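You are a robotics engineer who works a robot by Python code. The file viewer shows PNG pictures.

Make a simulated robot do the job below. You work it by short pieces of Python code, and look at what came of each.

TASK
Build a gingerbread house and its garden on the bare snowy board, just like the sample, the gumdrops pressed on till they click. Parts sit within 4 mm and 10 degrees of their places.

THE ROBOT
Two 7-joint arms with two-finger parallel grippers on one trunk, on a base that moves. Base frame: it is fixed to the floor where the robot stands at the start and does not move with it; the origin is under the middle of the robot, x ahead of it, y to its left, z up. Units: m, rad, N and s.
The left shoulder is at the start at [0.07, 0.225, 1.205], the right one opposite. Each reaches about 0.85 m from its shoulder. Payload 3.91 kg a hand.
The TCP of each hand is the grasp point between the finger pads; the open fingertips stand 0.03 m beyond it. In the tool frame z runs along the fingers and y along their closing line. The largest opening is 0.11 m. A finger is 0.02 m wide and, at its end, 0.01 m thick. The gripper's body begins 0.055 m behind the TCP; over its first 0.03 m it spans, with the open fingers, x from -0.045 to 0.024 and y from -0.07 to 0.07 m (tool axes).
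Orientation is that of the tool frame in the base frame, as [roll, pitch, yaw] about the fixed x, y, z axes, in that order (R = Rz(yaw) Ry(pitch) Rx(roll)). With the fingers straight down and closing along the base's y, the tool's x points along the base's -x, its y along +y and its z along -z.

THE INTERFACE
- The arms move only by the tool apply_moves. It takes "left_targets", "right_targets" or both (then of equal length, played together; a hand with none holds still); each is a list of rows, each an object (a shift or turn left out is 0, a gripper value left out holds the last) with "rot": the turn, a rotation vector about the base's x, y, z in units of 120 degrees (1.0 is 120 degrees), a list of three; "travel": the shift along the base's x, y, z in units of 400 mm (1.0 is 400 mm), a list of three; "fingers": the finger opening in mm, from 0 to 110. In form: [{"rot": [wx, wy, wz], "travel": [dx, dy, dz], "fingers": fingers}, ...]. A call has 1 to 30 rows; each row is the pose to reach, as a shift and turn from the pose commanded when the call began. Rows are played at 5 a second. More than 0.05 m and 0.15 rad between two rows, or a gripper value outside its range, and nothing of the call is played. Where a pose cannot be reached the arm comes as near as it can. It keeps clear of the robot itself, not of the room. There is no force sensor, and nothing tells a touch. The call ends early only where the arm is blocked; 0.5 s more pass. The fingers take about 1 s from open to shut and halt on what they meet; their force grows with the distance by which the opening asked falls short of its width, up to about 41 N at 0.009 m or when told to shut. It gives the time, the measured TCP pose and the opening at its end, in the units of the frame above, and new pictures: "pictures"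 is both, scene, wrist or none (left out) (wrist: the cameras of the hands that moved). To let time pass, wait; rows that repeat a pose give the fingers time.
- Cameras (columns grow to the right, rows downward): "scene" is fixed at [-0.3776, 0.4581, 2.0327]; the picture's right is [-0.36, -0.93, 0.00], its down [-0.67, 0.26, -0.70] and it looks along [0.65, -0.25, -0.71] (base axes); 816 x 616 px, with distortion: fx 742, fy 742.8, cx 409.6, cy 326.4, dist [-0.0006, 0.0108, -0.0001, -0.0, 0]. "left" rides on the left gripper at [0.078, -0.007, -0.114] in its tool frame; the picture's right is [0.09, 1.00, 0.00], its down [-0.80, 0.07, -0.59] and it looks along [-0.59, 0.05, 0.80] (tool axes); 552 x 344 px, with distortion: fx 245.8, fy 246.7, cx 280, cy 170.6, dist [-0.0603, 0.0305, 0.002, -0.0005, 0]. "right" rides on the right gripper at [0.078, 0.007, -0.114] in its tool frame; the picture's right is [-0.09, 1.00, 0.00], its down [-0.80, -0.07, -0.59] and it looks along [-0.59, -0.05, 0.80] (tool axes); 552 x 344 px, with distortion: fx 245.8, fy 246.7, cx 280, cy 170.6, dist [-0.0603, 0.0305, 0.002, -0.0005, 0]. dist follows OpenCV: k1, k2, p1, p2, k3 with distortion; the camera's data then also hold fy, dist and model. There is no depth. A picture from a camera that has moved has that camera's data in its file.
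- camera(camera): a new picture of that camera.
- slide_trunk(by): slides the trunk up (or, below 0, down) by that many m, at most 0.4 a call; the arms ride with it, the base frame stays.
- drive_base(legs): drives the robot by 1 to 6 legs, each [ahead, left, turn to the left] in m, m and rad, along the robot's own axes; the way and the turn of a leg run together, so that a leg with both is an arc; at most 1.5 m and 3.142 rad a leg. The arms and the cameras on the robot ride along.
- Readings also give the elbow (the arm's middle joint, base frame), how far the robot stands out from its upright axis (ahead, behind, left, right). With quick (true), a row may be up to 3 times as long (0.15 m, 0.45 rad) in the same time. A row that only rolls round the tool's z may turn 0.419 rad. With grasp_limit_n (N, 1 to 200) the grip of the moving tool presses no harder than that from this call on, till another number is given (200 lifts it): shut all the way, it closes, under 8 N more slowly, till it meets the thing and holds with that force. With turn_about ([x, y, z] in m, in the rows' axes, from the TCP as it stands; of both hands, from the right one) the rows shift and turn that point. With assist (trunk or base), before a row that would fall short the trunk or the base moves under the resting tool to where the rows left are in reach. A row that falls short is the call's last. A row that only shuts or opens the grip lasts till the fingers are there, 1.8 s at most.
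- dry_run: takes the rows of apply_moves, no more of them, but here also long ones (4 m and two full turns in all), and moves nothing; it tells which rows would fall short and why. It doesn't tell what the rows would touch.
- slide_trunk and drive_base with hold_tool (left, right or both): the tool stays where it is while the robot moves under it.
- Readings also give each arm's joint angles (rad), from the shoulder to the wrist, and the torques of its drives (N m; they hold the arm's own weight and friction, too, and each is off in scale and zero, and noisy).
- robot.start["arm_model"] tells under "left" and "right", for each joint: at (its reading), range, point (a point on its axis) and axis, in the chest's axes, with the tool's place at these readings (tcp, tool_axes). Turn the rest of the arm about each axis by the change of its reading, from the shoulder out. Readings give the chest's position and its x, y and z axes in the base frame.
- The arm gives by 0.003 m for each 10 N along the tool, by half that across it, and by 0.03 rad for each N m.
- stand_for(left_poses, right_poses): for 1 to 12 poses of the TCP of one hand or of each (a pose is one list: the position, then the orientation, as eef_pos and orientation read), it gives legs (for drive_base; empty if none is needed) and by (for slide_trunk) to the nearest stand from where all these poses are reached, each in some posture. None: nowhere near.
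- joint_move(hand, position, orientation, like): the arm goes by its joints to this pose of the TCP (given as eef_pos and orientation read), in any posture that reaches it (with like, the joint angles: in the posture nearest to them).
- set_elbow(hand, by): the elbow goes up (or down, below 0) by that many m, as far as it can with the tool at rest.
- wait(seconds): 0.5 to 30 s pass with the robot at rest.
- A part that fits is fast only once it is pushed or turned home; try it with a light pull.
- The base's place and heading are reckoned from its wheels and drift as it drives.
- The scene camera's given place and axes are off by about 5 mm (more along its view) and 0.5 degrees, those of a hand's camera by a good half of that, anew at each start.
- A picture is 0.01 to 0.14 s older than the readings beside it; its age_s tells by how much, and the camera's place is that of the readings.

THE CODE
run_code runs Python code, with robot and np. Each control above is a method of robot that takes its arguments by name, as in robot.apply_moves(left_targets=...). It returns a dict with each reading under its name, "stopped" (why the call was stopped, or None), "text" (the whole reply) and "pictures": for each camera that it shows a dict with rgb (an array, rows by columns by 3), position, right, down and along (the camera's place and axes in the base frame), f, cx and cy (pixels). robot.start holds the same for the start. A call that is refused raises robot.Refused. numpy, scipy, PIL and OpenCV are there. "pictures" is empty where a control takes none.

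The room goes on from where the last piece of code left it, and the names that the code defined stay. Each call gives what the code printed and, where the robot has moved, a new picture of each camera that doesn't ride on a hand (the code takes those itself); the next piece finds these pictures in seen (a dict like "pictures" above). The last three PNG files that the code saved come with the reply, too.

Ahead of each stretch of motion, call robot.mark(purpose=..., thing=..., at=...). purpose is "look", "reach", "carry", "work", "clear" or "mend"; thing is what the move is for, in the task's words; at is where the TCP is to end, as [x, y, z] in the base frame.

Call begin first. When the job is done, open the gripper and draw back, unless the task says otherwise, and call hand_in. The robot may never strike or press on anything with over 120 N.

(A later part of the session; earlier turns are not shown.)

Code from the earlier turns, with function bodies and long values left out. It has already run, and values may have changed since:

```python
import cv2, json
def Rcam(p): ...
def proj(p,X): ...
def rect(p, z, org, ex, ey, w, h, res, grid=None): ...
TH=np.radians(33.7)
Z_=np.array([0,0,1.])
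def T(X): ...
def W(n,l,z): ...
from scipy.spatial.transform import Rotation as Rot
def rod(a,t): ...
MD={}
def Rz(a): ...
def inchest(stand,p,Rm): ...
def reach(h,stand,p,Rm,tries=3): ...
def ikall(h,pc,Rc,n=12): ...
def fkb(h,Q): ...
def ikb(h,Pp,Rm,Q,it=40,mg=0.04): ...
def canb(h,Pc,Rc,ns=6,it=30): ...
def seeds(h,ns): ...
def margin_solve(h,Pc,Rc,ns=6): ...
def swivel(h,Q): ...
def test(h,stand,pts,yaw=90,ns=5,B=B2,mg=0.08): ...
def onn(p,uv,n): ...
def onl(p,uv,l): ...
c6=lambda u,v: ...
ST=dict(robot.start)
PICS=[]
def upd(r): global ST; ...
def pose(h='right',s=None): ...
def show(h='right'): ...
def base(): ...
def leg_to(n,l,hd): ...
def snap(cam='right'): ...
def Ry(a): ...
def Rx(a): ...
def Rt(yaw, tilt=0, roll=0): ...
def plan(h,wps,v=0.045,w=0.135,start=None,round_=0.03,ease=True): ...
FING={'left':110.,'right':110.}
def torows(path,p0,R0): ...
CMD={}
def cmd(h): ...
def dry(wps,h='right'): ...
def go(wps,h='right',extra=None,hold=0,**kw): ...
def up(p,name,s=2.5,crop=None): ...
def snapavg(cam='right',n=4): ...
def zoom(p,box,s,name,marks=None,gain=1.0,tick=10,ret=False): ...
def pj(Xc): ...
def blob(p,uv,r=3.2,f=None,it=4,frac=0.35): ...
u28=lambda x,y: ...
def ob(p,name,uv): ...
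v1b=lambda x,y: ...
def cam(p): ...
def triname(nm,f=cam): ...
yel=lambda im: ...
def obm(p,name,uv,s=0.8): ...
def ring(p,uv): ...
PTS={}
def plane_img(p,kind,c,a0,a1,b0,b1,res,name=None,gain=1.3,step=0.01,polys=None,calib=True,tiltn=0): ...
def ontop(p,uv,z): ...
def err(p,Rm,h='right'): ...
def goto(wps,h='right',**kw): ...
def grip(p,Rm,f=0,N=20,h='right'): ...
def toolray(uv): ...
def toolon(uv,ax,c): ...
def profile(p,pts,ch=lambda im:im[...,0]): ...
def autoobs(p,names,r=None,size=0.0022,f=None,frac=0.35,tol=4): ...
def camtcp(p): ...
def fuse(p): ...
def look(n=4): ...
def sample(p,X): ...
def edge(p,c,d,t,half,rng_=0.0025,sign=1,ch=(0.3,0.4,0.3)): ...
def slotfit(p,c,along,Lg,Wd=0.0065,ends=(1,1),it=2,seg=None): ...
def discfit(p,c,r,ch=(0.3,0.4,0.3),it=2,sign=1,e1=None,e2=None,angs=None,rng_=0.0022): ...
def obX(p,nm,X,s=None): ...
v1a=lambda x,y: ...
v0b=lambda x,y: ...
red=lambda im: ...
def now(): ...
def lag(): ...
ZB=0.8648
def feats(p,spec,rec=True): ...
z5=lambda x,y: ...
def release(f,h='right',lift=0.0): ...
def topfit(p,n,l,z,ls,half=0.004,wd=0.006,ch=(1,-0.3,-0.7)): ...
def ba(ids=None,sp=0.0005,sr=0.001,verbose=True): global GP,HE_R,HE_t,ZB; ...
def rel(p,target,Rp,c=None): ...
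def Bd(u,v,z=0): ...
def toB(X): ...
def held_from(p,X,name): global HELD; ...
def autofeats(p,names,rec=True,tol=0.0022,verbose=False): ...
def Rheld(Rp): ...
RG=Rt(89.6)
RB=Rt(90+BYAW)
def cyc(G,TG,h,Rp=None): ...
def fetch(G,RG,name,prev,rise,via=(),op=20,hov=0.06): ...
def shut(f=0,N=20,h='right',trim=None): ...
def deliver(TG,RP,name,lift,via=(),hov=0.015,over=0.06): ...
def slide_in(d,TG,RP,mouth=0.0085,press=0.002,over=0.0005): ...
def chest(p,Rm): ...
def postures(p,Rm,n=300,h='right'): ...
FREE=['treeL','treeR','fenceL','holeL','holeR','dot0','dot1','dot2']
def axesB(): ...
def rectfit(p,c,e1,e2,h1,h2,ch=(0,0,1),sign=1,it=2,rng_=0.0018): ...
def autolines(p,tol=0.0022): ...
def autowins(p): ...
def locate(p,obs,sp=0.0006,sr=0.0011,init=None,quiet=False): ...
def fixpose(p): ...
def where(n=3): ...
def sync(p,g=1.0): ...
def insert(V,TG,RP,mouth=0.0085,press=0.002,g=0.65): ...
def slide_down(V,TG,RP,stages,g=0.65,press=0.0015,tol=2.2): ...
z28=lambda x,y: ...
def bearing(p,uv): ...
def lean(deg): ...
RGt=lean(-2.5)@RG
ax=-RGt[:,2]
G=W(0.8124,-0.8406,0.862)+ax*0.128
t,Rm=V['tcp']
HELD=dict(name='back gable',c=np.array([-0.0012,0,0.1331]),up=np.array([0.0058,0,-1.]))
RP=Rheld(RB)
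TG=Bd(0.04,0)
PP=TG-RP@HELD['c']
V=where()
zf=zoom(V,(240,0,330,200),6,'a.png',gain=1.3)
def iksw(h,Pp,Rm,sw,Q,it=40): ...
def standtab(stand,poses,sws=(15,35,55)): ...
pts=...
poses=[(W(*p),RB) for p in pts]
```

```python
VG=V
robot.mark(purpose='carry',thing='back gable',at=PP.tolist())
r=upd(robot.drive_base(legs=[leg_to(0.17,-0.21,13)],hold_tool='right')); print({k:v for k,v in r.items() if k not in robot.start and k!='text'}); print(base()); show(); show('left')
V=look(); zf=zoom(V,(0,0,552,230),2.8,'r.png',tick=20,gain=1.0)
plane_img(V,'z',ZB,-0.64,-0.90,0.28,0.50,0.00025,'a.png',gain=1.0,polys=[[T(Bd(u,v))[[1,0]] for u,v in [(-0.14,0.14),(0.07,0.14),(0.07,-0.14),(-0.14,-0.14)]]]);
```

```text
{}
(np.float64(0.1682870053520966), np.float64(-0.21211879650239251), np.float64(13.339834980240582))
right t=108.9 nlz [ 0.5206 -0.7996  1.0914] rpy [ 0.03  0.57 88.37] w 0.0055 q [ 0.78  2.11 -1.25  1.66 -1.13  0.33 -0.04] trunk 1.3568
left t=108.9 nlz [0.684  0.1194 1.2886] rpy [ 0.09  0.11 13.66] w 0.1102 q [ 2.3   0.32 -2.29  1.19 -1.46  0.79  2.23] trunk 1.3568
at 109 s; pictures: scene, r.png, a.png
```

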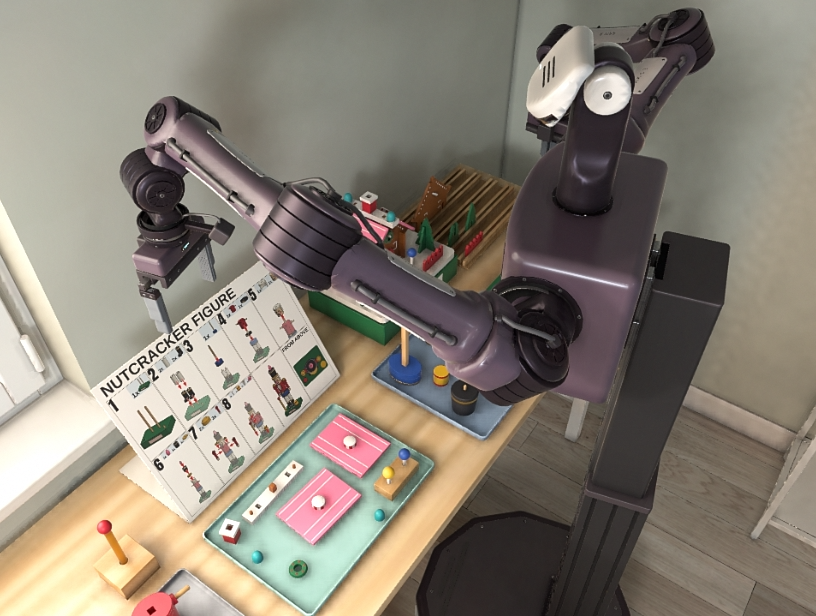

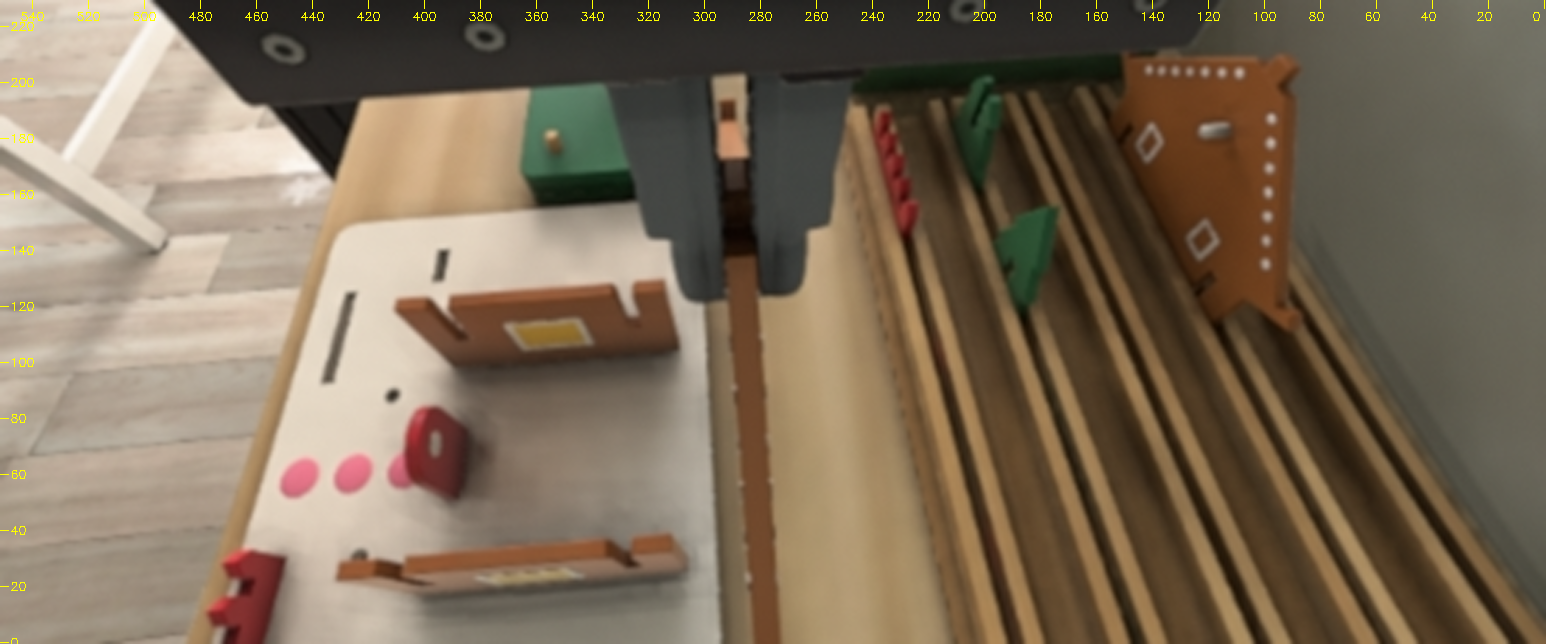

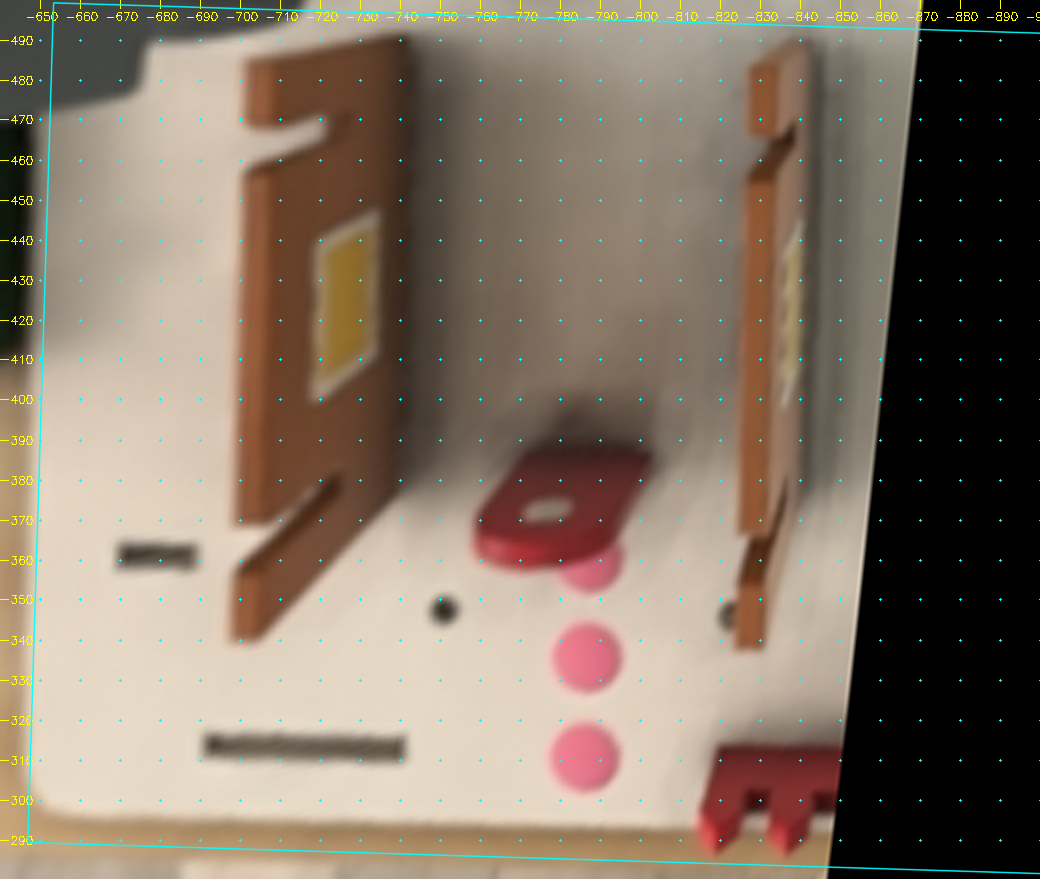

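```python
ODO=[np.eye(3),np.zeros(3)]
def pose(h='right',s=None):
    s=s or ST
    return ODO[0]@np.array(s[h+'_eef_pos'],float)+ODO[1],ODO[0]@Rot.from_euler('xyz',s[h+'_orientation']).as_matrix()
def basexy():
    x,y,a=ST['robot x, y, heading']; return ODO[0]@np.array([x,y,0])+ODO[1],a+np.arctan2(ODO[0][1,0],ODO[0][0,0])
def base(): p,a=basexy(); t=T(p); return np.round([t[0],t[1],np.degrees(a-TH)],4)
def leg_to(n,l,hd,frm=None):
    p,a=basexy() if frm is None else (W(frm[0],frm[1],0),TH+np.radians(frm[2])); d=W(n,l,0)-p; th=TH+np.radians(hd)-a
    v=Rz(-a-th/2)@d*((th/2)/np.sin(th/2) if abs(th)>1e-6 else 1)
    return [float(v[0]),float(v[1]),float(th)]
def snap(cam='right'):
    r=robot.camera(camera=cam); p=dict(r['pictures'][cam])
    if cam+'_eef_pos' in r: upd(r)
    if cam!='scene':
        p['tcp']=pose(cam); p['w']=ST[cam+'_width']; p['position']=ODO[0]@p['position']+ODO[1]
        for k in ('right','down','along'): p[k]=ODO[0]@p[k]
    p['cam']=cam; p['id']=len(PICS); PICS.append(p); return p
def torows(path,p0,R0):
    A=ODO[0].T
    return [dict(travel=(A@(p-p0)/0.4).tolist(),rot=(A@Rot.from_matrix(Rm@R0.T).as_rotvec()/np.radians(120)).tolist(),fingers=float(round(f,1))) for p,Rm,f in path]
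def chest(p,Rm):
    A=ODO[0]@Rot.from_matrix(np.array(ST['chest axes']).T).as_matrix(); return A.T@(p-ODO[0]@np.array(ST['chest position'])-ODO[1]),A.T@Rm
def shift_odo(p,dt,dyaw):
    "move the world estimate of picture p (and all later readings) by dt, turning by dyaw about its TCP"
    t=p['tcp'][0].copy(); A=Rz(dyaw); b=t+np.array([dt[0],dt[1],0])-A@t
    ODO[0]=A@ODO[0]; ODO[1]=A@ODO[1]+b
    for k in ('tcp','tcp0'): p[k]=(A@p[k][0]+b,A@p[k][1])
    p['position']=A@p['position']+b
    for k in ('right','down','along'): p[k]=A@p[k]
    p.pop('fit',None)
    if 'right' in CMD: CMD['right']=(A@CMD['right'][0]+b,A@CMD['right'][1])
def reodo(p,obs):
    t,Rm=locate(p,obs,sp=[0.01,0.01,0.0006],sr=[0.0011,0.0011,0.02])
    shift_odo(p,t-p['tcp'][0],Rot.from_matrix(Rm@p['tcp'][1].T).as_rotvec()[2])
def dotobs(p,names,tol=3,r=None):
    o=[];q=cam(p)
    for nm in names:
        Xc=(PTS[nm]-q['position'])@Rcam(q); uv=proj(q,PTS[nm])[0]
        b=blob(p,uv,r=r or max(2.6,0.003/Xc[2]*246))
        if np.linalg.norm(b-uv)<tol: o.append((PTS[nm],b,0.3))
    return o
def dry(wps,h='right',**pk):
    p0,R0=cmd(h); path=plan(h,wps,start=(p0,R0),**pk)
    if len(path)>30:
        k=len(path)/29.; path=[path[min(len(path)-1,int(round((i+1)*k))-1)] for i in range(29)]+[path[-1]]
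    r=robot.dry_run(**{h+'_targets':torows(path,p0,R0)}); return len(path),r['text']
def go(wps,h='right',hold=0,**kw):
    pk={k:kw.pop(k) for k in ('v','w','ease') if k in kw}
    path=plan(h,wps,start=cmd(h),**pk); path+= [path[-1]]*hold
    while path:
        ch,path=path[:30],path[30:]
        p0,R0=cmd(h)
        r=upd(robot.apply_moves(**{h+'_targets':torows(ch,p0,R0)},**kw))
        CMD[h]=(ch[-1][0],ch[-1][1]); FING[h]=ch[-1][2]
        odd={k:v for k,v in r.items() if k not in robot.start and k!='text'}
        if odd or r.get('stopped'):
            print('NOTE:',odd,r.get('stopped')); CMD[h]=pose(h); raise RuntimeError('move fell short')
    return r
CMD['right']=V['tcp']
shift_odo(V,W(-0.0083,-0.0015,0),0)
for it in range(2):
    o=autolines(V)+autofeats(V,FREE,rec=False)
    if it: o+=dotobs(V,['g1_%d'%i for i in range(7,14)])
    reodo(V,o)
fixpose(V); print(ODO,base())
def wallslots(p):
    out={}
    for v in (0.05,-0.05):
        for u in (0.04,-0.04):
            c=Bd(u,v,0.070); ch=(1,0,-0.3)
            out[(u,v)]=c
    return out
plane_img(V,'z',ZB+0.070,-0.72,-0.86,0.36,0.50,0.00013,'b.png',gain=1.2,polys=[[T(Bd(u+a,v+b))[[1,0]] for a,b in [(-.0047,-.003),(.0047,-.003),(.0047,.003),(-.0047,.003)]] for u in (.04,-.04) for v in (.05,-.05)]);
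```

```text
L0 -0.2 L1 0.2 L2 0.5 K1 0.8 F2 -0.0 K2 0.4 F3 0.6 K3 -0.0 F4 1.3 treeL[-0.8, -0.0] fenceL[-0.4, -0.2] holeL[-0.1, -0.2] x:holeR x:dot0 dot1[0.1, -0.2] dot2[0.2, -0.5]
locate: shift [-0.5  -1.3  -0.28] [ 0.   -0.02 -0.5 ] res px [0.0, 0.1, 0.0, 0.0, 0.1, 0.1, 0.1, 0.1, 0.2, 0.1, 0.1, 0.1, 0.0, 0.1]
L0 0.3 L1 0.4 L2 0.2 K1 -0.1 F2 0.4 K2 0.0 F3 0.5 K3 0.0 F4 0.7 treeL[-0.2, 0.1] fenceL[-0.2, 0.4] holeL[-0.2, 0.0] x:holeR x:dot0 dot1[-0.2, 0.1] dot2[-0.2, 0.1]
locate: shift [ 0.01 -0.25  0.24] [ 0.02 -0.05 -0.03] res px [0.1, 0.1, 0.0, 0.1, 0.1, 0.2, 0.1, 0.2, 0.2, 0.0, 0.2, 0.1, 0.1, 0.0, 0.3, 0.1, 0.1, 0.2, 0.0, 0.2, 0.0]
L0 0.2 L1 0.3 L2 0.1 K1 -0.1 F2 0.3 K2 0.1 F3 0.4 K3 0.1 F4 0.6 treeL[-0.1, -0.0] fenceL[-0.1, 0.3] holeL[-0.2, -0.1] x:holeR x:dot0 dot1[-0.2, -0.0] dot2[-0.2, -0.0]
locate: shift [-0.01  0.09 -0.24] [ 0.   -0.01  0.  ] res px [0.0, 0.1, 0.0, 0.0, 0.1, 0.1, 0.1, 0.1, 0.2, 0.1, 0.2, 0.1, 0.0, 0.0]
[array([[ 1.    ,  0.0094,  0.    ],
       [-0.0094,  1.    ,  0.    ],
       [ 0.    ,  0.    ,  1.    ]]), array([-0.002 ,  0.0008,  0.    ])] [ 0.165  -0.2119 12.8005]
at 109 s; pictures: b.png
```

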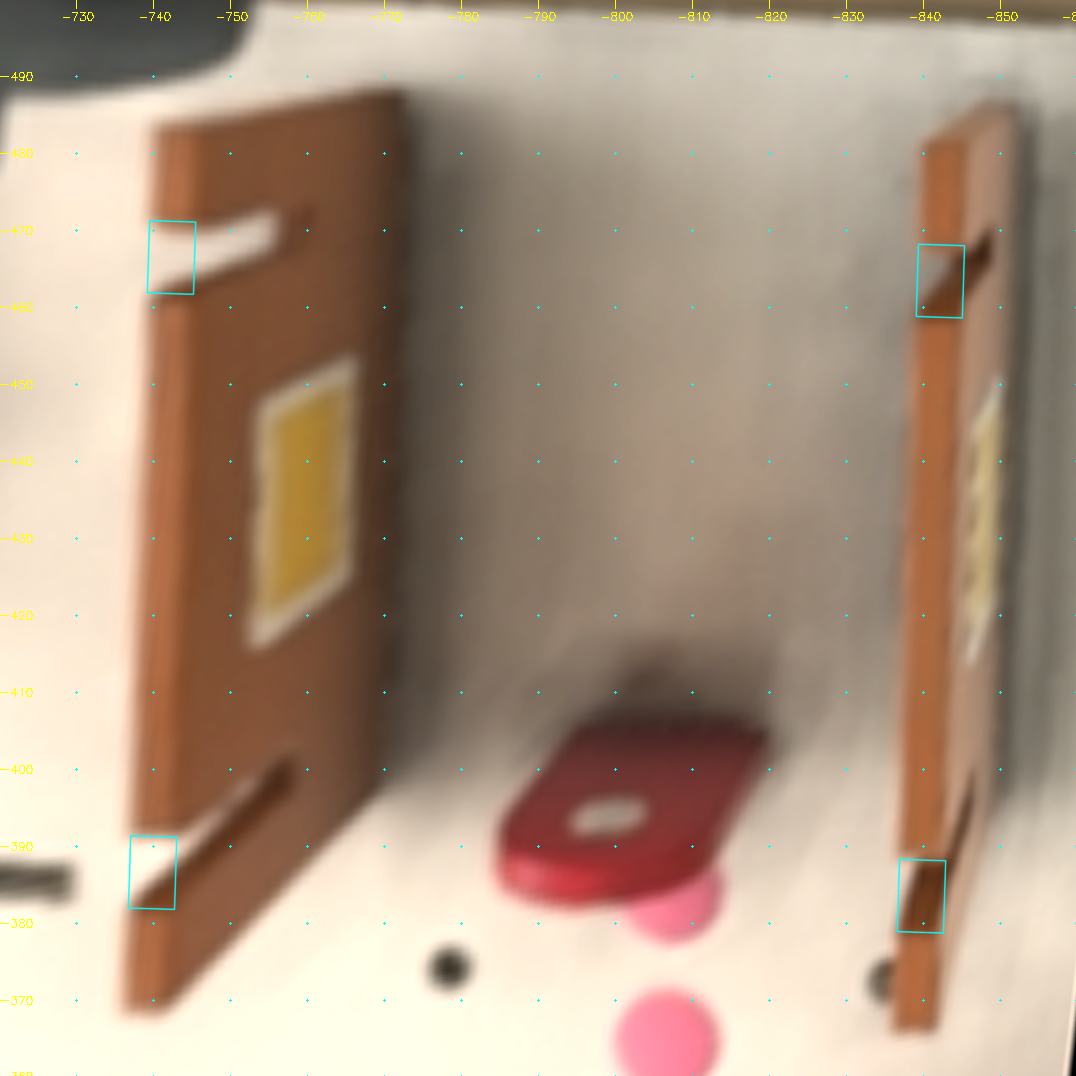

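```python
def plate_y(p,pts):
    "y offset of a held plate's edge face at tool points (x,z), from its two side edges"
    t,Rm=p.get('fit',p['tcp']); out=[]
    for x,z in pts:
        c=t+Rm@[x,0,z]; d=Rm[:,1]; tg=Rm@np.array([0.7,0,0.7])
        e1=edge(p,c+d*0.0028,d,tg,0.003,0.002,1,(0,0,1)); e2=edge(p,c-d*0.0028,-d,tg,0.003,0.002,1,(0,0,1)); out.append([round(1000*(e1-e2)/2,2),round(1000*(0.0056+e1+e2),2)])
    return out
print(plate_y(V,[(0.03,0.024),(0.045,0.039),(0.06,0.054),(0.07,0.064)]))
sync(V)
wp=[(PP+[0,0,0.088],RP,None,0.03),(PP+[0,0,0.076],RP,None,0.008)]; print(dry(wp+[(PP+[0,0,-0.004],RP,None,0.01)]))
go(wp); lag(); V=where(); rel(V,TG,RP); zf=zoom(V,(100,0,552,230),3.2,'r.png',tick=20)
print(plate_y(V,[(0.03,0.024),(0.045,0.039),(0.06,0.054),(0.07,0.064)]))
```

```text
[[np.float64(-0.26), np.float64(5.93)], [np.float64(-0.17), np.float64(5.73)], [np.float64(-0.22), np.float64(5.74)], [np.float64(-0.21), np.float64(5.9)]]
(13, 'every row is in reach')
true-cmd mm [-3.  -0.2  0.2] deg [-0.26  0.07  0.16] w 0.0055 t 110.3 tq [-0.16, 11.45, 6.99, -3.31, 0.01, -0.02, -0.08]
L0 -1.3 L1 -1.0 x:treeL x:fenceL x:holeL x:holeR x:dot0 x:dot1 x:dot2
locate: shift [0.03 0.49 0.32] [ 0.02  0.02 -0.01] res px [0.2, 0.1]
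part minus place mm [-3.11 -0.26 76.55] deg [-0.23  0.08  0.15]
[[np.float64(-0.25), np.float64(6.01)], [np.float64(-0.16), np.float64(5.74)], [np.float64(-0.25), np.float64(5.59)], [np.float64(-0.21), np.float64(5.85)]]
at 110 s; pictures: scene, r.png
```

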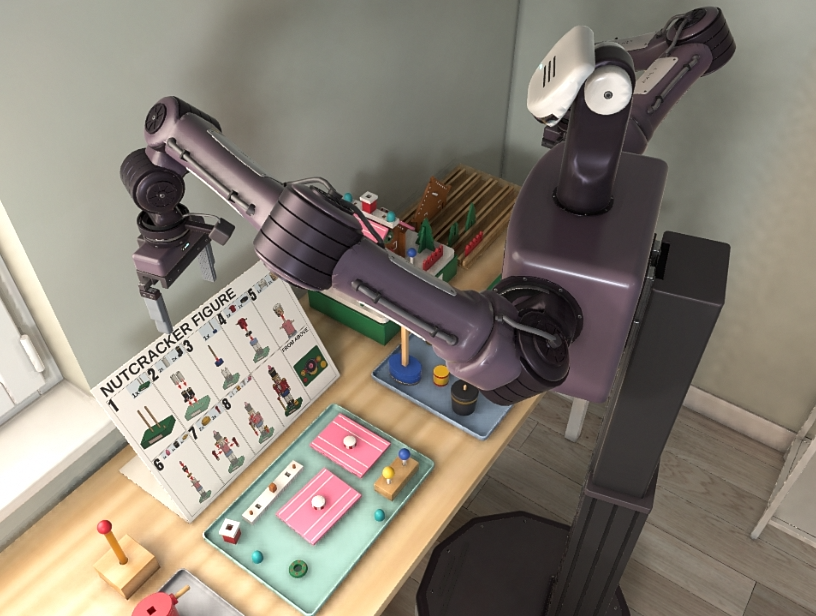

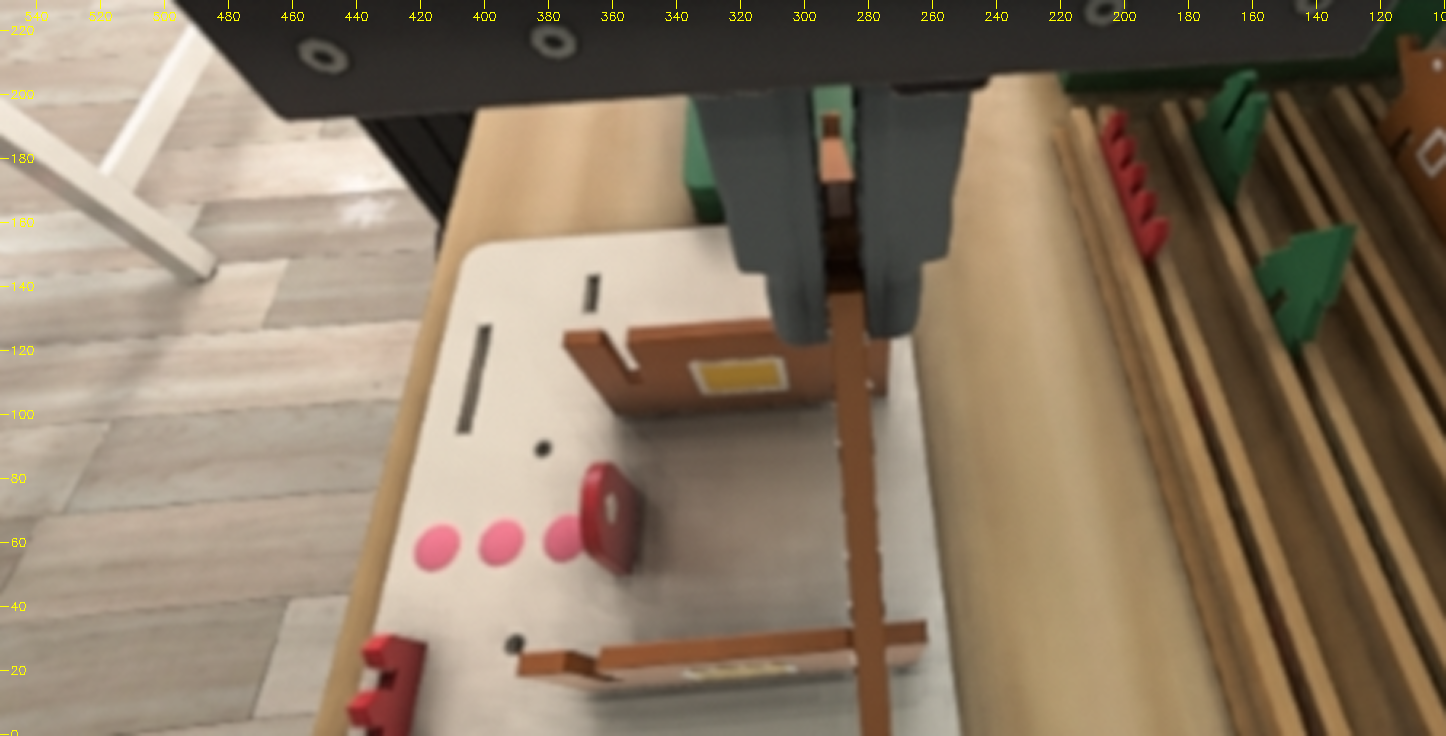

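```python
def coarse(p,rad=0.012,names=None):
    "planar shift of the board's marks in picture p, by correlating the pink dots, holes and free slots"
    res=0.0004; c=Bd(-0.09,0); q=cam(p); U_,V_=axesB()
    im=rect(q,0,c,-V_,U_,0.30,0.14,res).astype(np.float32); H,Wd=im.shape[:2]
    pink=np.clip((im[...,0]-im[...,1]-40)/30,0,1)*np.clip((im[...,2]-0.85*im[...,1])/10,0,1)*np.clip((im[...,1]/(im[...,0]+1)-0.36)/0.06,0,1)
    tp=np.zeros((H,Wd),np.float32)
    for nm in ('dot0','dot1','dot2'):
        b=toB(PTS[nm]); xy=(int(round(Wd/2-b[1]/res)),int(round(H/2-(b[0]+0.09)/res))); cv2.circle(tp,xy,int(0.0115/res),-0.8,-1)
    for nm in ('dot0','dot1','dot2'):
        b=toB(PTS[nm]); xy=(int(round(Wd/2-b[1]/res)),int(round(H/2-(b[0]+0.09)/res))); cv2.circle(tp,xy,int(0.0086/res),1,-1)
    m=int(rad/res); sc=cv2.matchTemplate(pink,tp[m:-m,m:-m],cv2.TM_CCORR); k=np.unravel_index(sc.argmax(),sc.shape)
    d=-(k[0]-m)*res*U_-(k[1]-m)*res*V_; print('coarse',np.round(T(d)*1000,1),'score %.2f'%(sc.max()/(tp>0).sum()))
    return d,sc.max()/(tp>0).sum()
V.pop('fit'); d,s=coarse(V); print(ST['robot x, y, heading'],base())
V['fit']=(V['tcp'][0]-d,V['tcp'][1]); o=autolines(V)+autofeats(V,FREE,rec=False); locate(V,o,sp=[0.01,0.01,0.0006],sr=[0.0011,0.0011,0.005]); rel(V,TG,RP)
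```

```text
coarse [-3.2 -0.7 -0. ] score 0.87
[0.2578, -0.0833, 0.821] [ 0.165  -0.2121 12.8005]
L0 -0.5 L1 -0.3 K1 -0.1 F2 0.1 K2 -0.1 F3 0.3 K3 -0.3 F4 0.3 treeL[-0.3, -0.7] fenceL[0.0, -0.5] holeL[-0.1, -0.6] holeR[-0.1, -0.4] x:dot0 dot1[-0.1, -0.5] dot2[0.0, -0.6]
locate: shift [3.36 1.05 0.11] [-0.    0.   -0.06] res px [0.0, 0.1, 0.0, 0.0, 0.1, 0.1, 0.1, 0.1, 0.1, 0.2, 0.1, 0.1, 0.0, 0.1]
part minus place mm [ 0.24  0.23 76.34] deg [-0.26  0.07  0.1 ]
at 110 s; pictures: none, as the robot has not moved
```

```python
keep=CMD['right']; reodo(V,o); CMD['right']=keep; fixpose(V)
HELD['c']=np.array([-0.0012,-0.0002,0.1331]); TG=Bd(0.0398,0)
V,d,PP=slide_down(V,TG,RP,[(0.064,0.003),(0.029,0.003)]); zf=zoom(V,(100,0,552,230),3.2,'r.png',tick=20); show()
```

```text
locate: shift [3.36 1.02 0.11] [-0.    0.   -0.07] res px [0.0, 0.1, 0.0, 0.1, 0.1, 0.1, 0.1, 0.1, 0.1, 0.2, 0.1, 0.1, 0.0, 0.1]
L0 -0.0 L1 0.2 K1 -0.1 F2 -0.0 K2 0.1 F3 0.1 K3 -0.1 F4 0.0 treeL[-0.0, -0.3] fenceL[0.3, 0.0] holeL[0.1, -0.1] holeR[0.0, 0.1] x:dot0 dot1[0.1, -0.0] dot2[0.1, -0.1]
locate: shift [0.   0.   0.11] [-0.  0. -0.] res px [0.0, 0.1, 0.0, 0.1, 0.1, 0.1, 0.1, 0.1, 0.1, 0.2, 0.1, 0.1, 0.0, 0.1]
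part minus place mm [ 0.64  0.19 76.34] deg [-0.26  0.07  0.09]
true-cmd mm [1.5 0.3 1.3] deg [ 0.14 -0.19 -0.  ] w 0.0055 t 112.2 tq [0.08, 11.8, 6.72, -2.63, 0.16, -0.15, 0.04]
L0 1.0 L1 1.4 L2 1.3 K1 1.6 F2 -1.2 K2 1.7 F3 -1.2 K3 1.7 F4 -1.2 treeL[1.6, 1.1] fenceL[1.5, 1.0] holeL[1.5, 0.8] x:holeR x:dot0 dot1[1.4, 0.8] dot2[1.4, 0.8]
locate: shift [-1.46 -0.65 -0.46] [-0.03  0.01  0.02] res px [0.0, 0.1, 0.1, 0.1, 0.1, 0.1, 0.1, 0.1, 0.1, 0.1, 0.1, 0.1, 0.0, 0.0]
part minus place mm [ 0.43 -0.12 64.86] deg [ 0.12 -0.16  0.02]
true-cmd mm [-0.1 -0.8  1.3] deg [ 0.23 -0.2  -0.02] w 0.0057 t 114.1 tq [-0.62, 10.33, 5.35, -1.66, 0.06, -0.04, 0.03]
L0 0.8 L1 0.9 L2 1.0 K1 0.7 F2 -0.8 K2 0.7 F3 -0.7 F4 -0.5 x:treeL fenceL[1.0, 0.6] holeL[0.9, 0.6] x:holeR x:dot0 dot1[0.9, 0.5] dot2[1.0, 0.5]
locate: shift [-0.74 -0.5   0.01] [-0.04  0.    0.01] res px [0.1, 0.1, 0.2, 0.1, 0.0, 0.1, 0.1, 0.2, 0.2, 0.0, 0.1, 0.1]
part minus place mm [-0.55 -0.83 30.28] deg [ 0.2  -0.18 -0.01]
true-cmd mm [1.6 1.4 2.8] deg [-0.38 -0.14  0.07] w 0.0057 t 115.8 tq [-0.76, 9.83, 5.29, -2.46, 0.24, 0.07, -0.03]
L0 1.3 L1 1.1 K1 1.8 F2 -1.3 K2 1.9 F3 -1.3 F4 -1.3 x:treeL fenceL[1.6, 1.0] holeL[1.6, 0.8] x:holeR x:dot0 dot1[1.6, 0.8] dot2[1.5, 0.8]
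locate: shift [-1.67 -0.66 -0.39] [-0.02  0.    0.01] res px [0.1, 0.0, 0.1, 0.1, 0.2, 0.1, 0.1, 0.1, 0.0, 0.1, 0.0]
part minus place mm [0.24 0.19 0.93] deg [-0.39 -0.13  0.07]
right t=115.8 nlz [ 0.4659 -0.7906  0.9984] rpy [-0.15  0.69 88.28] w 0.0057 q [ 0.84  2.09 -1.61  1.74 -0.83  0.22 -0.01] trunk 1.3572
at 116 s; pictures: scene, r.png
```

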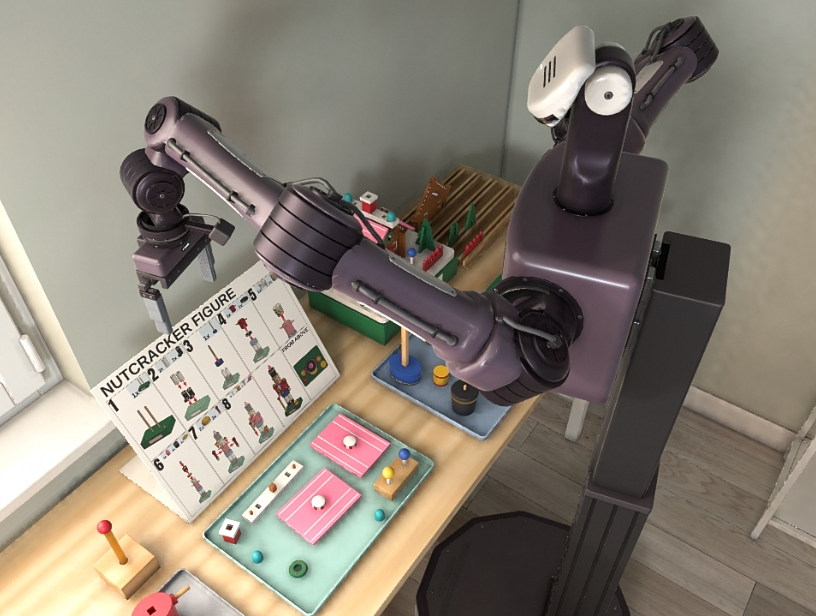

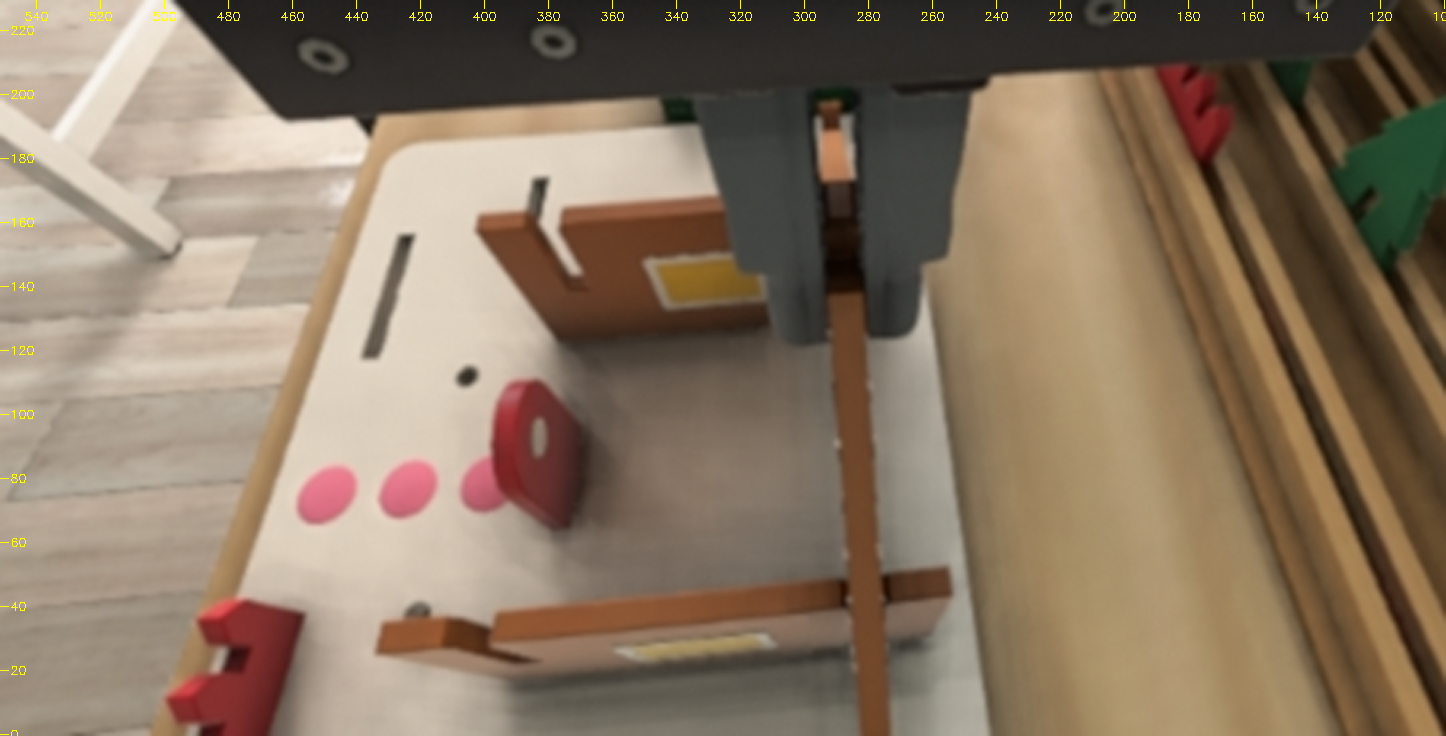

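```python
keep=CMD['right']; shift_odo(V,W(-0.0013,-0.0006,0),0); CMD['right']=keep
def fixpose(p):
    o=autolines(p)+autowins(p)+autofeats(p,FREE,rec=False)
    if len(o)<4:
        d,s=coarse(p,0.006)
        if s>0.25:
            p['fit']=(p['tcp'][0]-d,p['tcp'][1]); o=autolines(p)+autowins(p)+autofeats(p,FREE,rec=False)
    if o: locate(p,o,sp=[0.0012,0.0012,0.0006])
    else: p['fit']=p['tcp']; print('NO FEATURES')
    return p
G=W(0.614,-0.6605,0.905)
V=fetch(G,RG,'fence','back gable',0.055,[(W(0.57,-0.69,1.03),RG,20)],hov=0.07); show()
zf=zoom(V,(100,0,420,215),4,'r.png',tick=20,gain=1.2)
plane_img(V,'z',0.896,-0.61,-0.71,0.59,0.635,0.0001,'a.png');
```

```text
true-cmd mm [ 1.2 -0.1 -1.2] deg [ 0.23 -0.05 -0.33] w 0.0195 t 119.3 tq [7.24, 12.65, 6.74, -0.34, 0.1, -0.14, 0.0]
right t=119.3 nlz [ 0.615  -0.6603  0.9036] rpy [-0.03 -0.23 89.26] w 0.0195 q [ 0.7   1.52 -1.31  1.54 -0.96 -0.02  0.25] trunk 1.3567
at 119 s; pictures: scene, r.png, a.png
```

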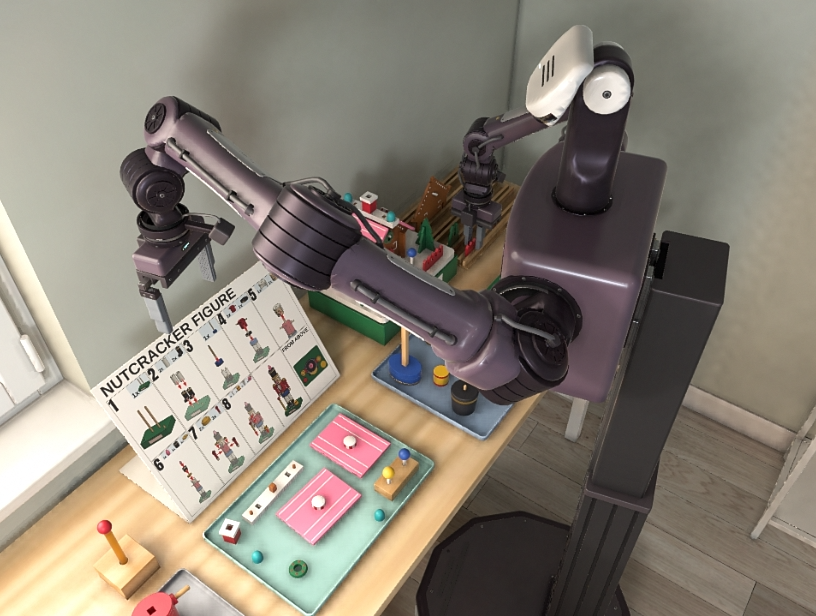

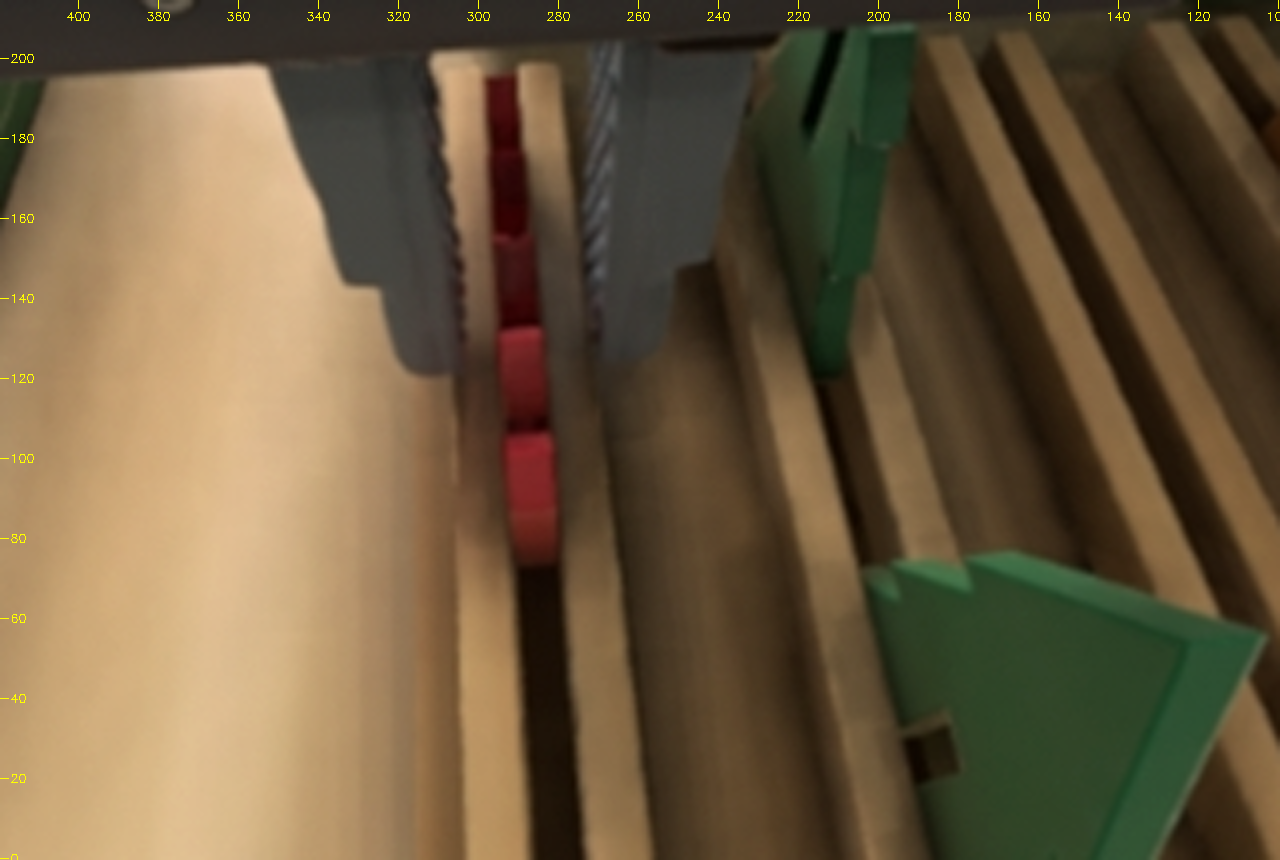

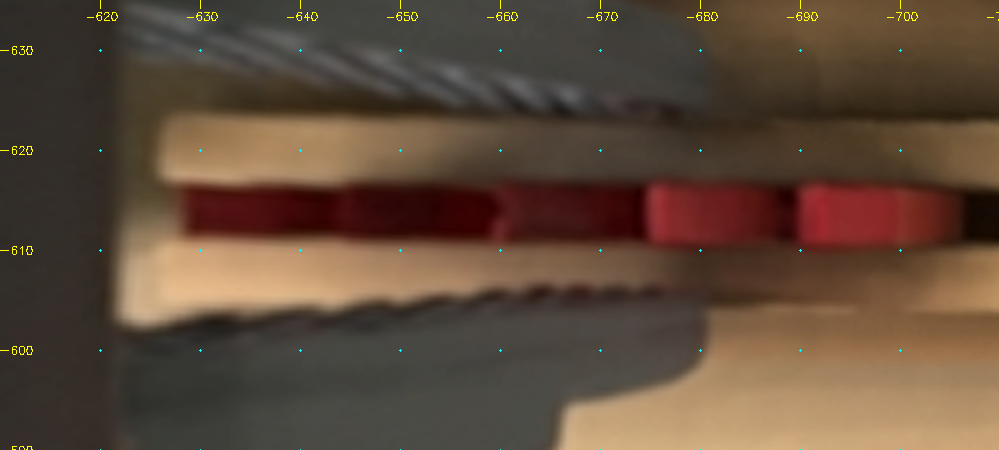

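```python
shut(trim=W(-0.0013,0,0)); held_from(V,W(0.6137,-0.6594,0.864),'fence')
TG=PTS['fenceL']; RP=Rheld(RB)
V=deliver(TG,RP,'fence',0.05,[(W(0.54,-0.665,1.0),RP,None),(W(0.37,-0.675,1.0),RP,None),(W(0.31,-0.705,0.985),RP,None)],over=0.055)
zf=zoom(V,(0,0,552,230),2.8,'r.png',tick=20,gain=1.0); zf=zoom(V,(250,55,320,160),10,'a.png'); show()
```

```text
shut: w 0.0053
held [-1.1  1.6 39.8] [-0.0041 -0.0008 -1.    ]
true-cmd mm [-2.4  0.2  0.8] deg [ 0.18 -0.07  0.06] w 0.0054 t 123.7 tq [-5.31, 9.91, 2.89, -0.58, -0.07, -0.04, -0.02]
F3 0.1 K4 -0.7 treeL[-0.4, -0.8] x:fenceL holeL[-0.4, -0.5] dot0[-0.5, -0.3] x:dot1 x:dot2
locate: shift [0.25 0.32 0.49] [-0.01  0.    0.02] res px [0.2, 0.1, 0.1, 0.0, 0.1]
right t=123.7 nlz [ 0.3023 -0.7181  0.9202] rpy [-0.09 -0.4  88.34] w 0.0054 q [ 0.86  2.22 -2.19  2.   -0.32  0.   -0.12] trunk 1.3563
at 124 s; pictures: scene, r.png, a.png
```

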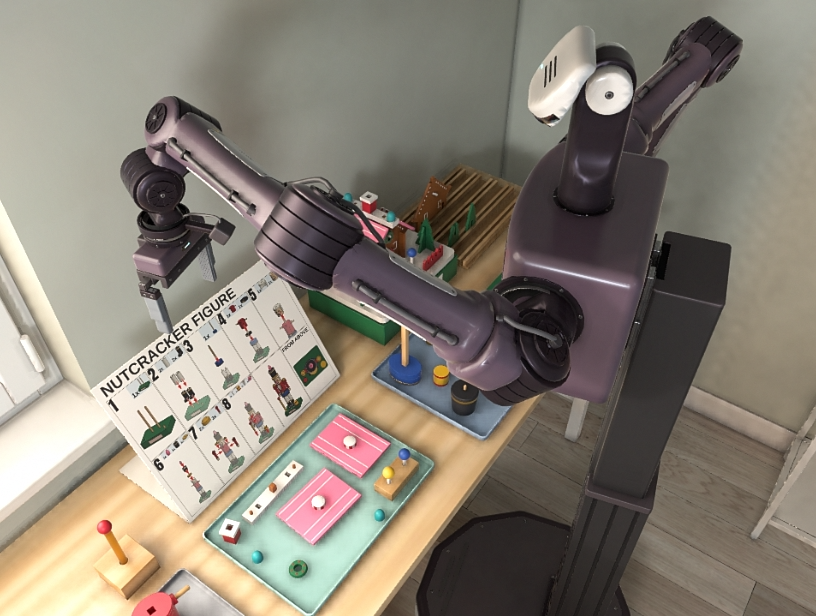

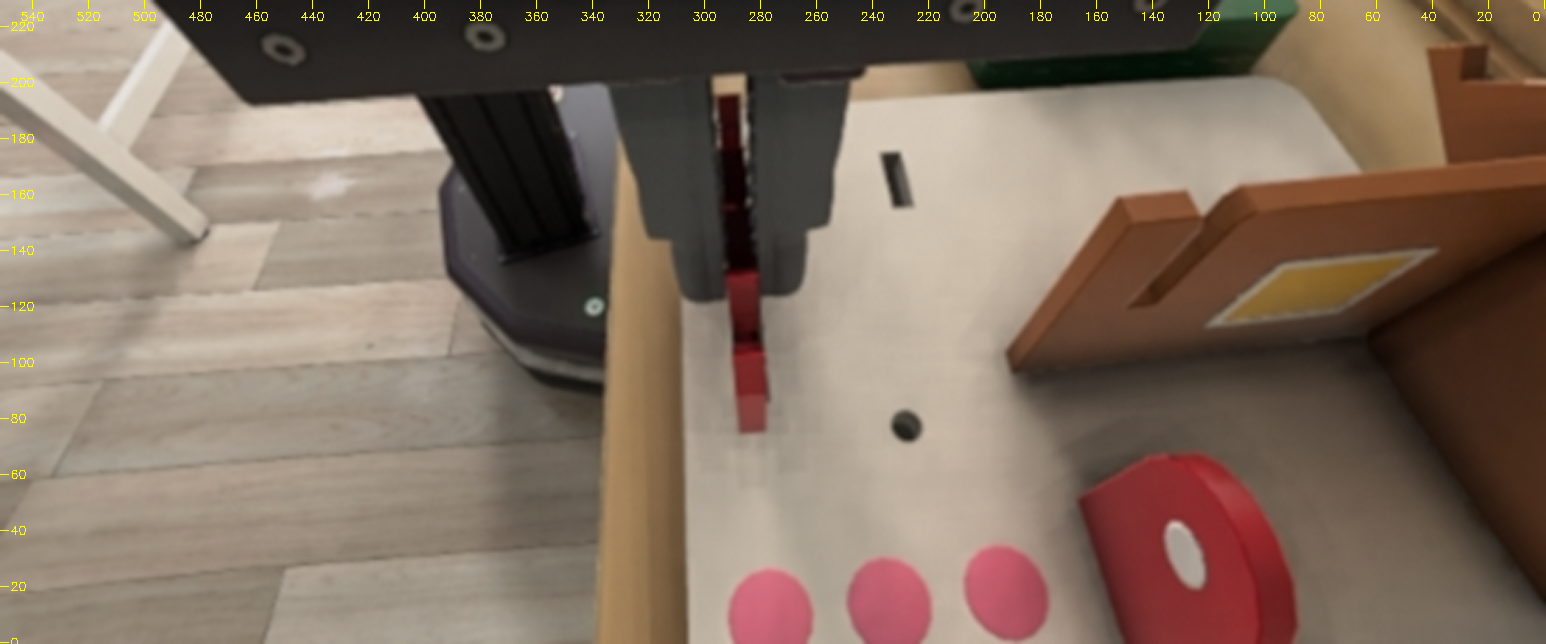

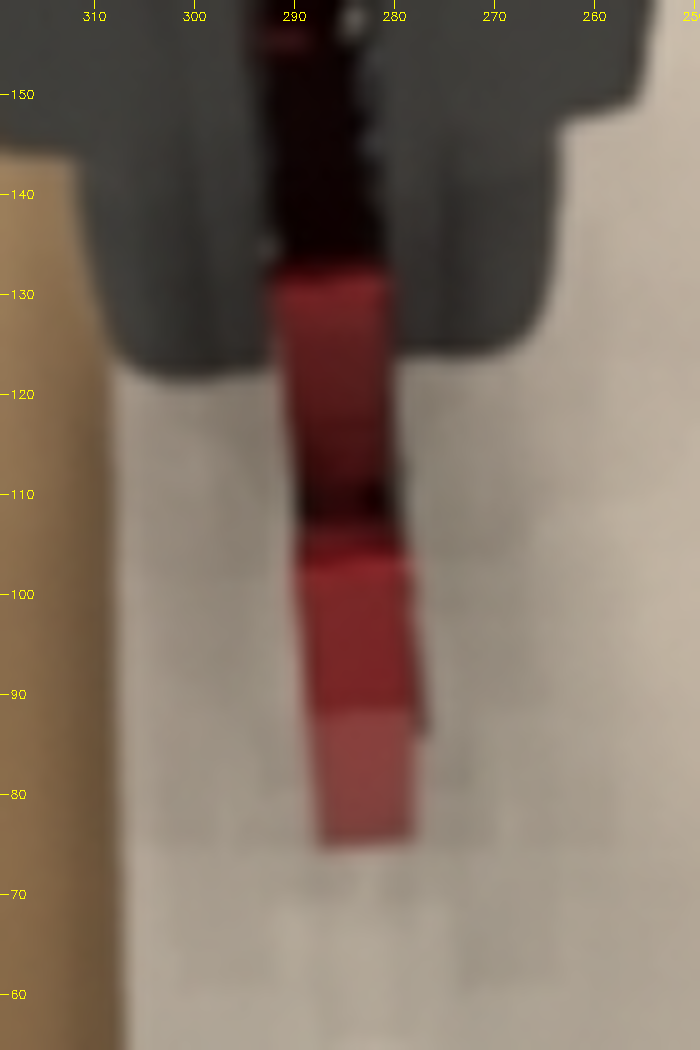

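```python
FREE.remove('fenceL')
a=toolon(zf(367,846),2,HELD['c'][2]); print(a*1000)
if abs(a[0]-0.037-HELD['c'][0])<0.0012:
    HELD['c']=np.array([(a[0]-0.0371+HELD['c'][0])/2,a[1],HELD['c'][2]])
    V,d,PP=insert(V,TG,RP,g=0.7); zf=zoom(V,(150,0,420,215),4,'r.png',tick=20)
```

```text
[36.2711 -0.231  39.8322]
part minus place mm [-1.9   0.54 16.29] deg [ 0.17 -0.06  0.08]
true-cmd mm [ 0.8 -0.8 -1.3] deg [ 0.21 -0.13  0.08] w 0.0054 t 125.1 tq [-4.14, 9.07, 3.42, -1.07, 0.16, -0.2, 0.0]
F3 -0.6 treeL[0.0, -1.3] holeL[0.1, -0.6] dot0[0.0, -0.3] x:dot1 x:dot2
locate: shift [-0.45  0.23  1.22] [ 0.01 -0.    0.01] res px [0.1, 0.2, 0.0, 0.1]
part minus place mm [ 0.49 -0.39  5.41] deg [ 0.21 -0.14  0.1 ]
true-cmd mm [ 0.9 -0.5  3. ] deg [ 0.34 -0.16  0.1 ] w 0.0054 t 126.2 tq [-3.84, 7.17, 1.64, -1.6, 0.03, -0.34, 0.04]
F3 -0.5 treeL[0.3, -0.2] holeL[0.3, -0.1] dot0[0.1, 0.1] x:dot1 x:dot2
locate: shift [-0.37 -0.14  0.45] [-0.   -0.01  0.01] res px [0.1, 0.1, 0.1, 0.2]
part minus place mm [ 0.49 -0.32  1.42] deg [ 0.33 -0.17  0.11]
at 126 s; pictures: scene, r.png
```

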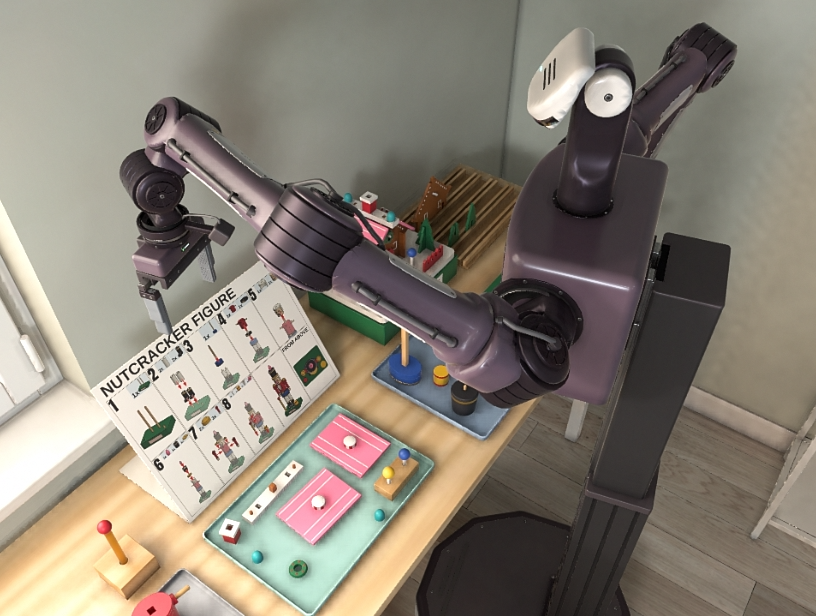

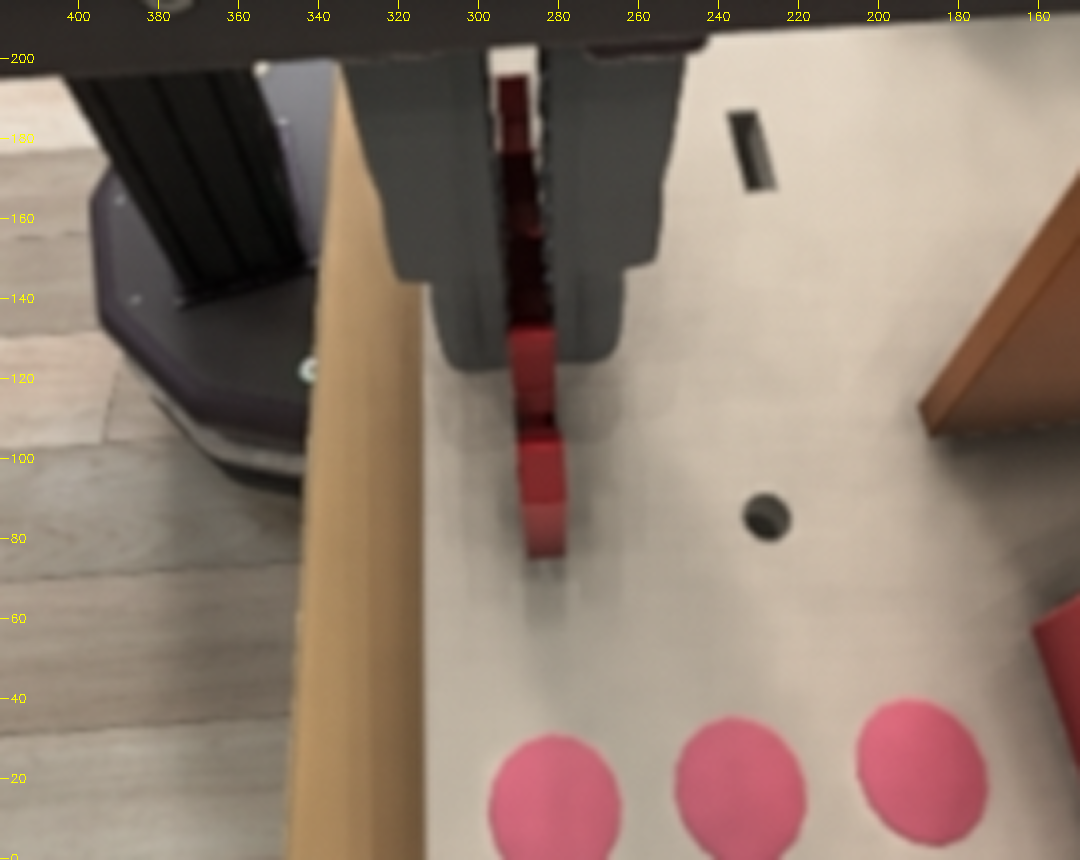

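```python
G=W(0.6637,-0.6455,0.931)
V=fetch(G,RG,'tree','fence',0.075,[(W(0.37,-0.68,0.995),RB,20),(W(0.55,-0.655,1.0),RG,20)],hov=0.06); show()
zf=zoom(V,(100,0,420,215),4,'r.png',tick=20,gain=1.2)
plane_img(V,'z',0.927,-0.61,-0.71,0.64,0.685,0.0001,'a.png');
```

```text
true-cmd mm [ 2.4  0.2 -1. ] deg [-0.2   0.19 -0.35] w 0.0203 t 130.7 tq [9.24, 12.05, 7.27, 0.01, 0.13, -0.1, 0.0]
right t=130.7 nlz [ 0.6654 -0.6452  0.9301] rpy [ 0.15  0.11 89.31] w 0.0203 q [ 0.76  1.41 -1.17  1.42 -1.16 -0.06  0.22] trunk 1.3558
at 131 s; pictures: scene, r.png, a.png
```

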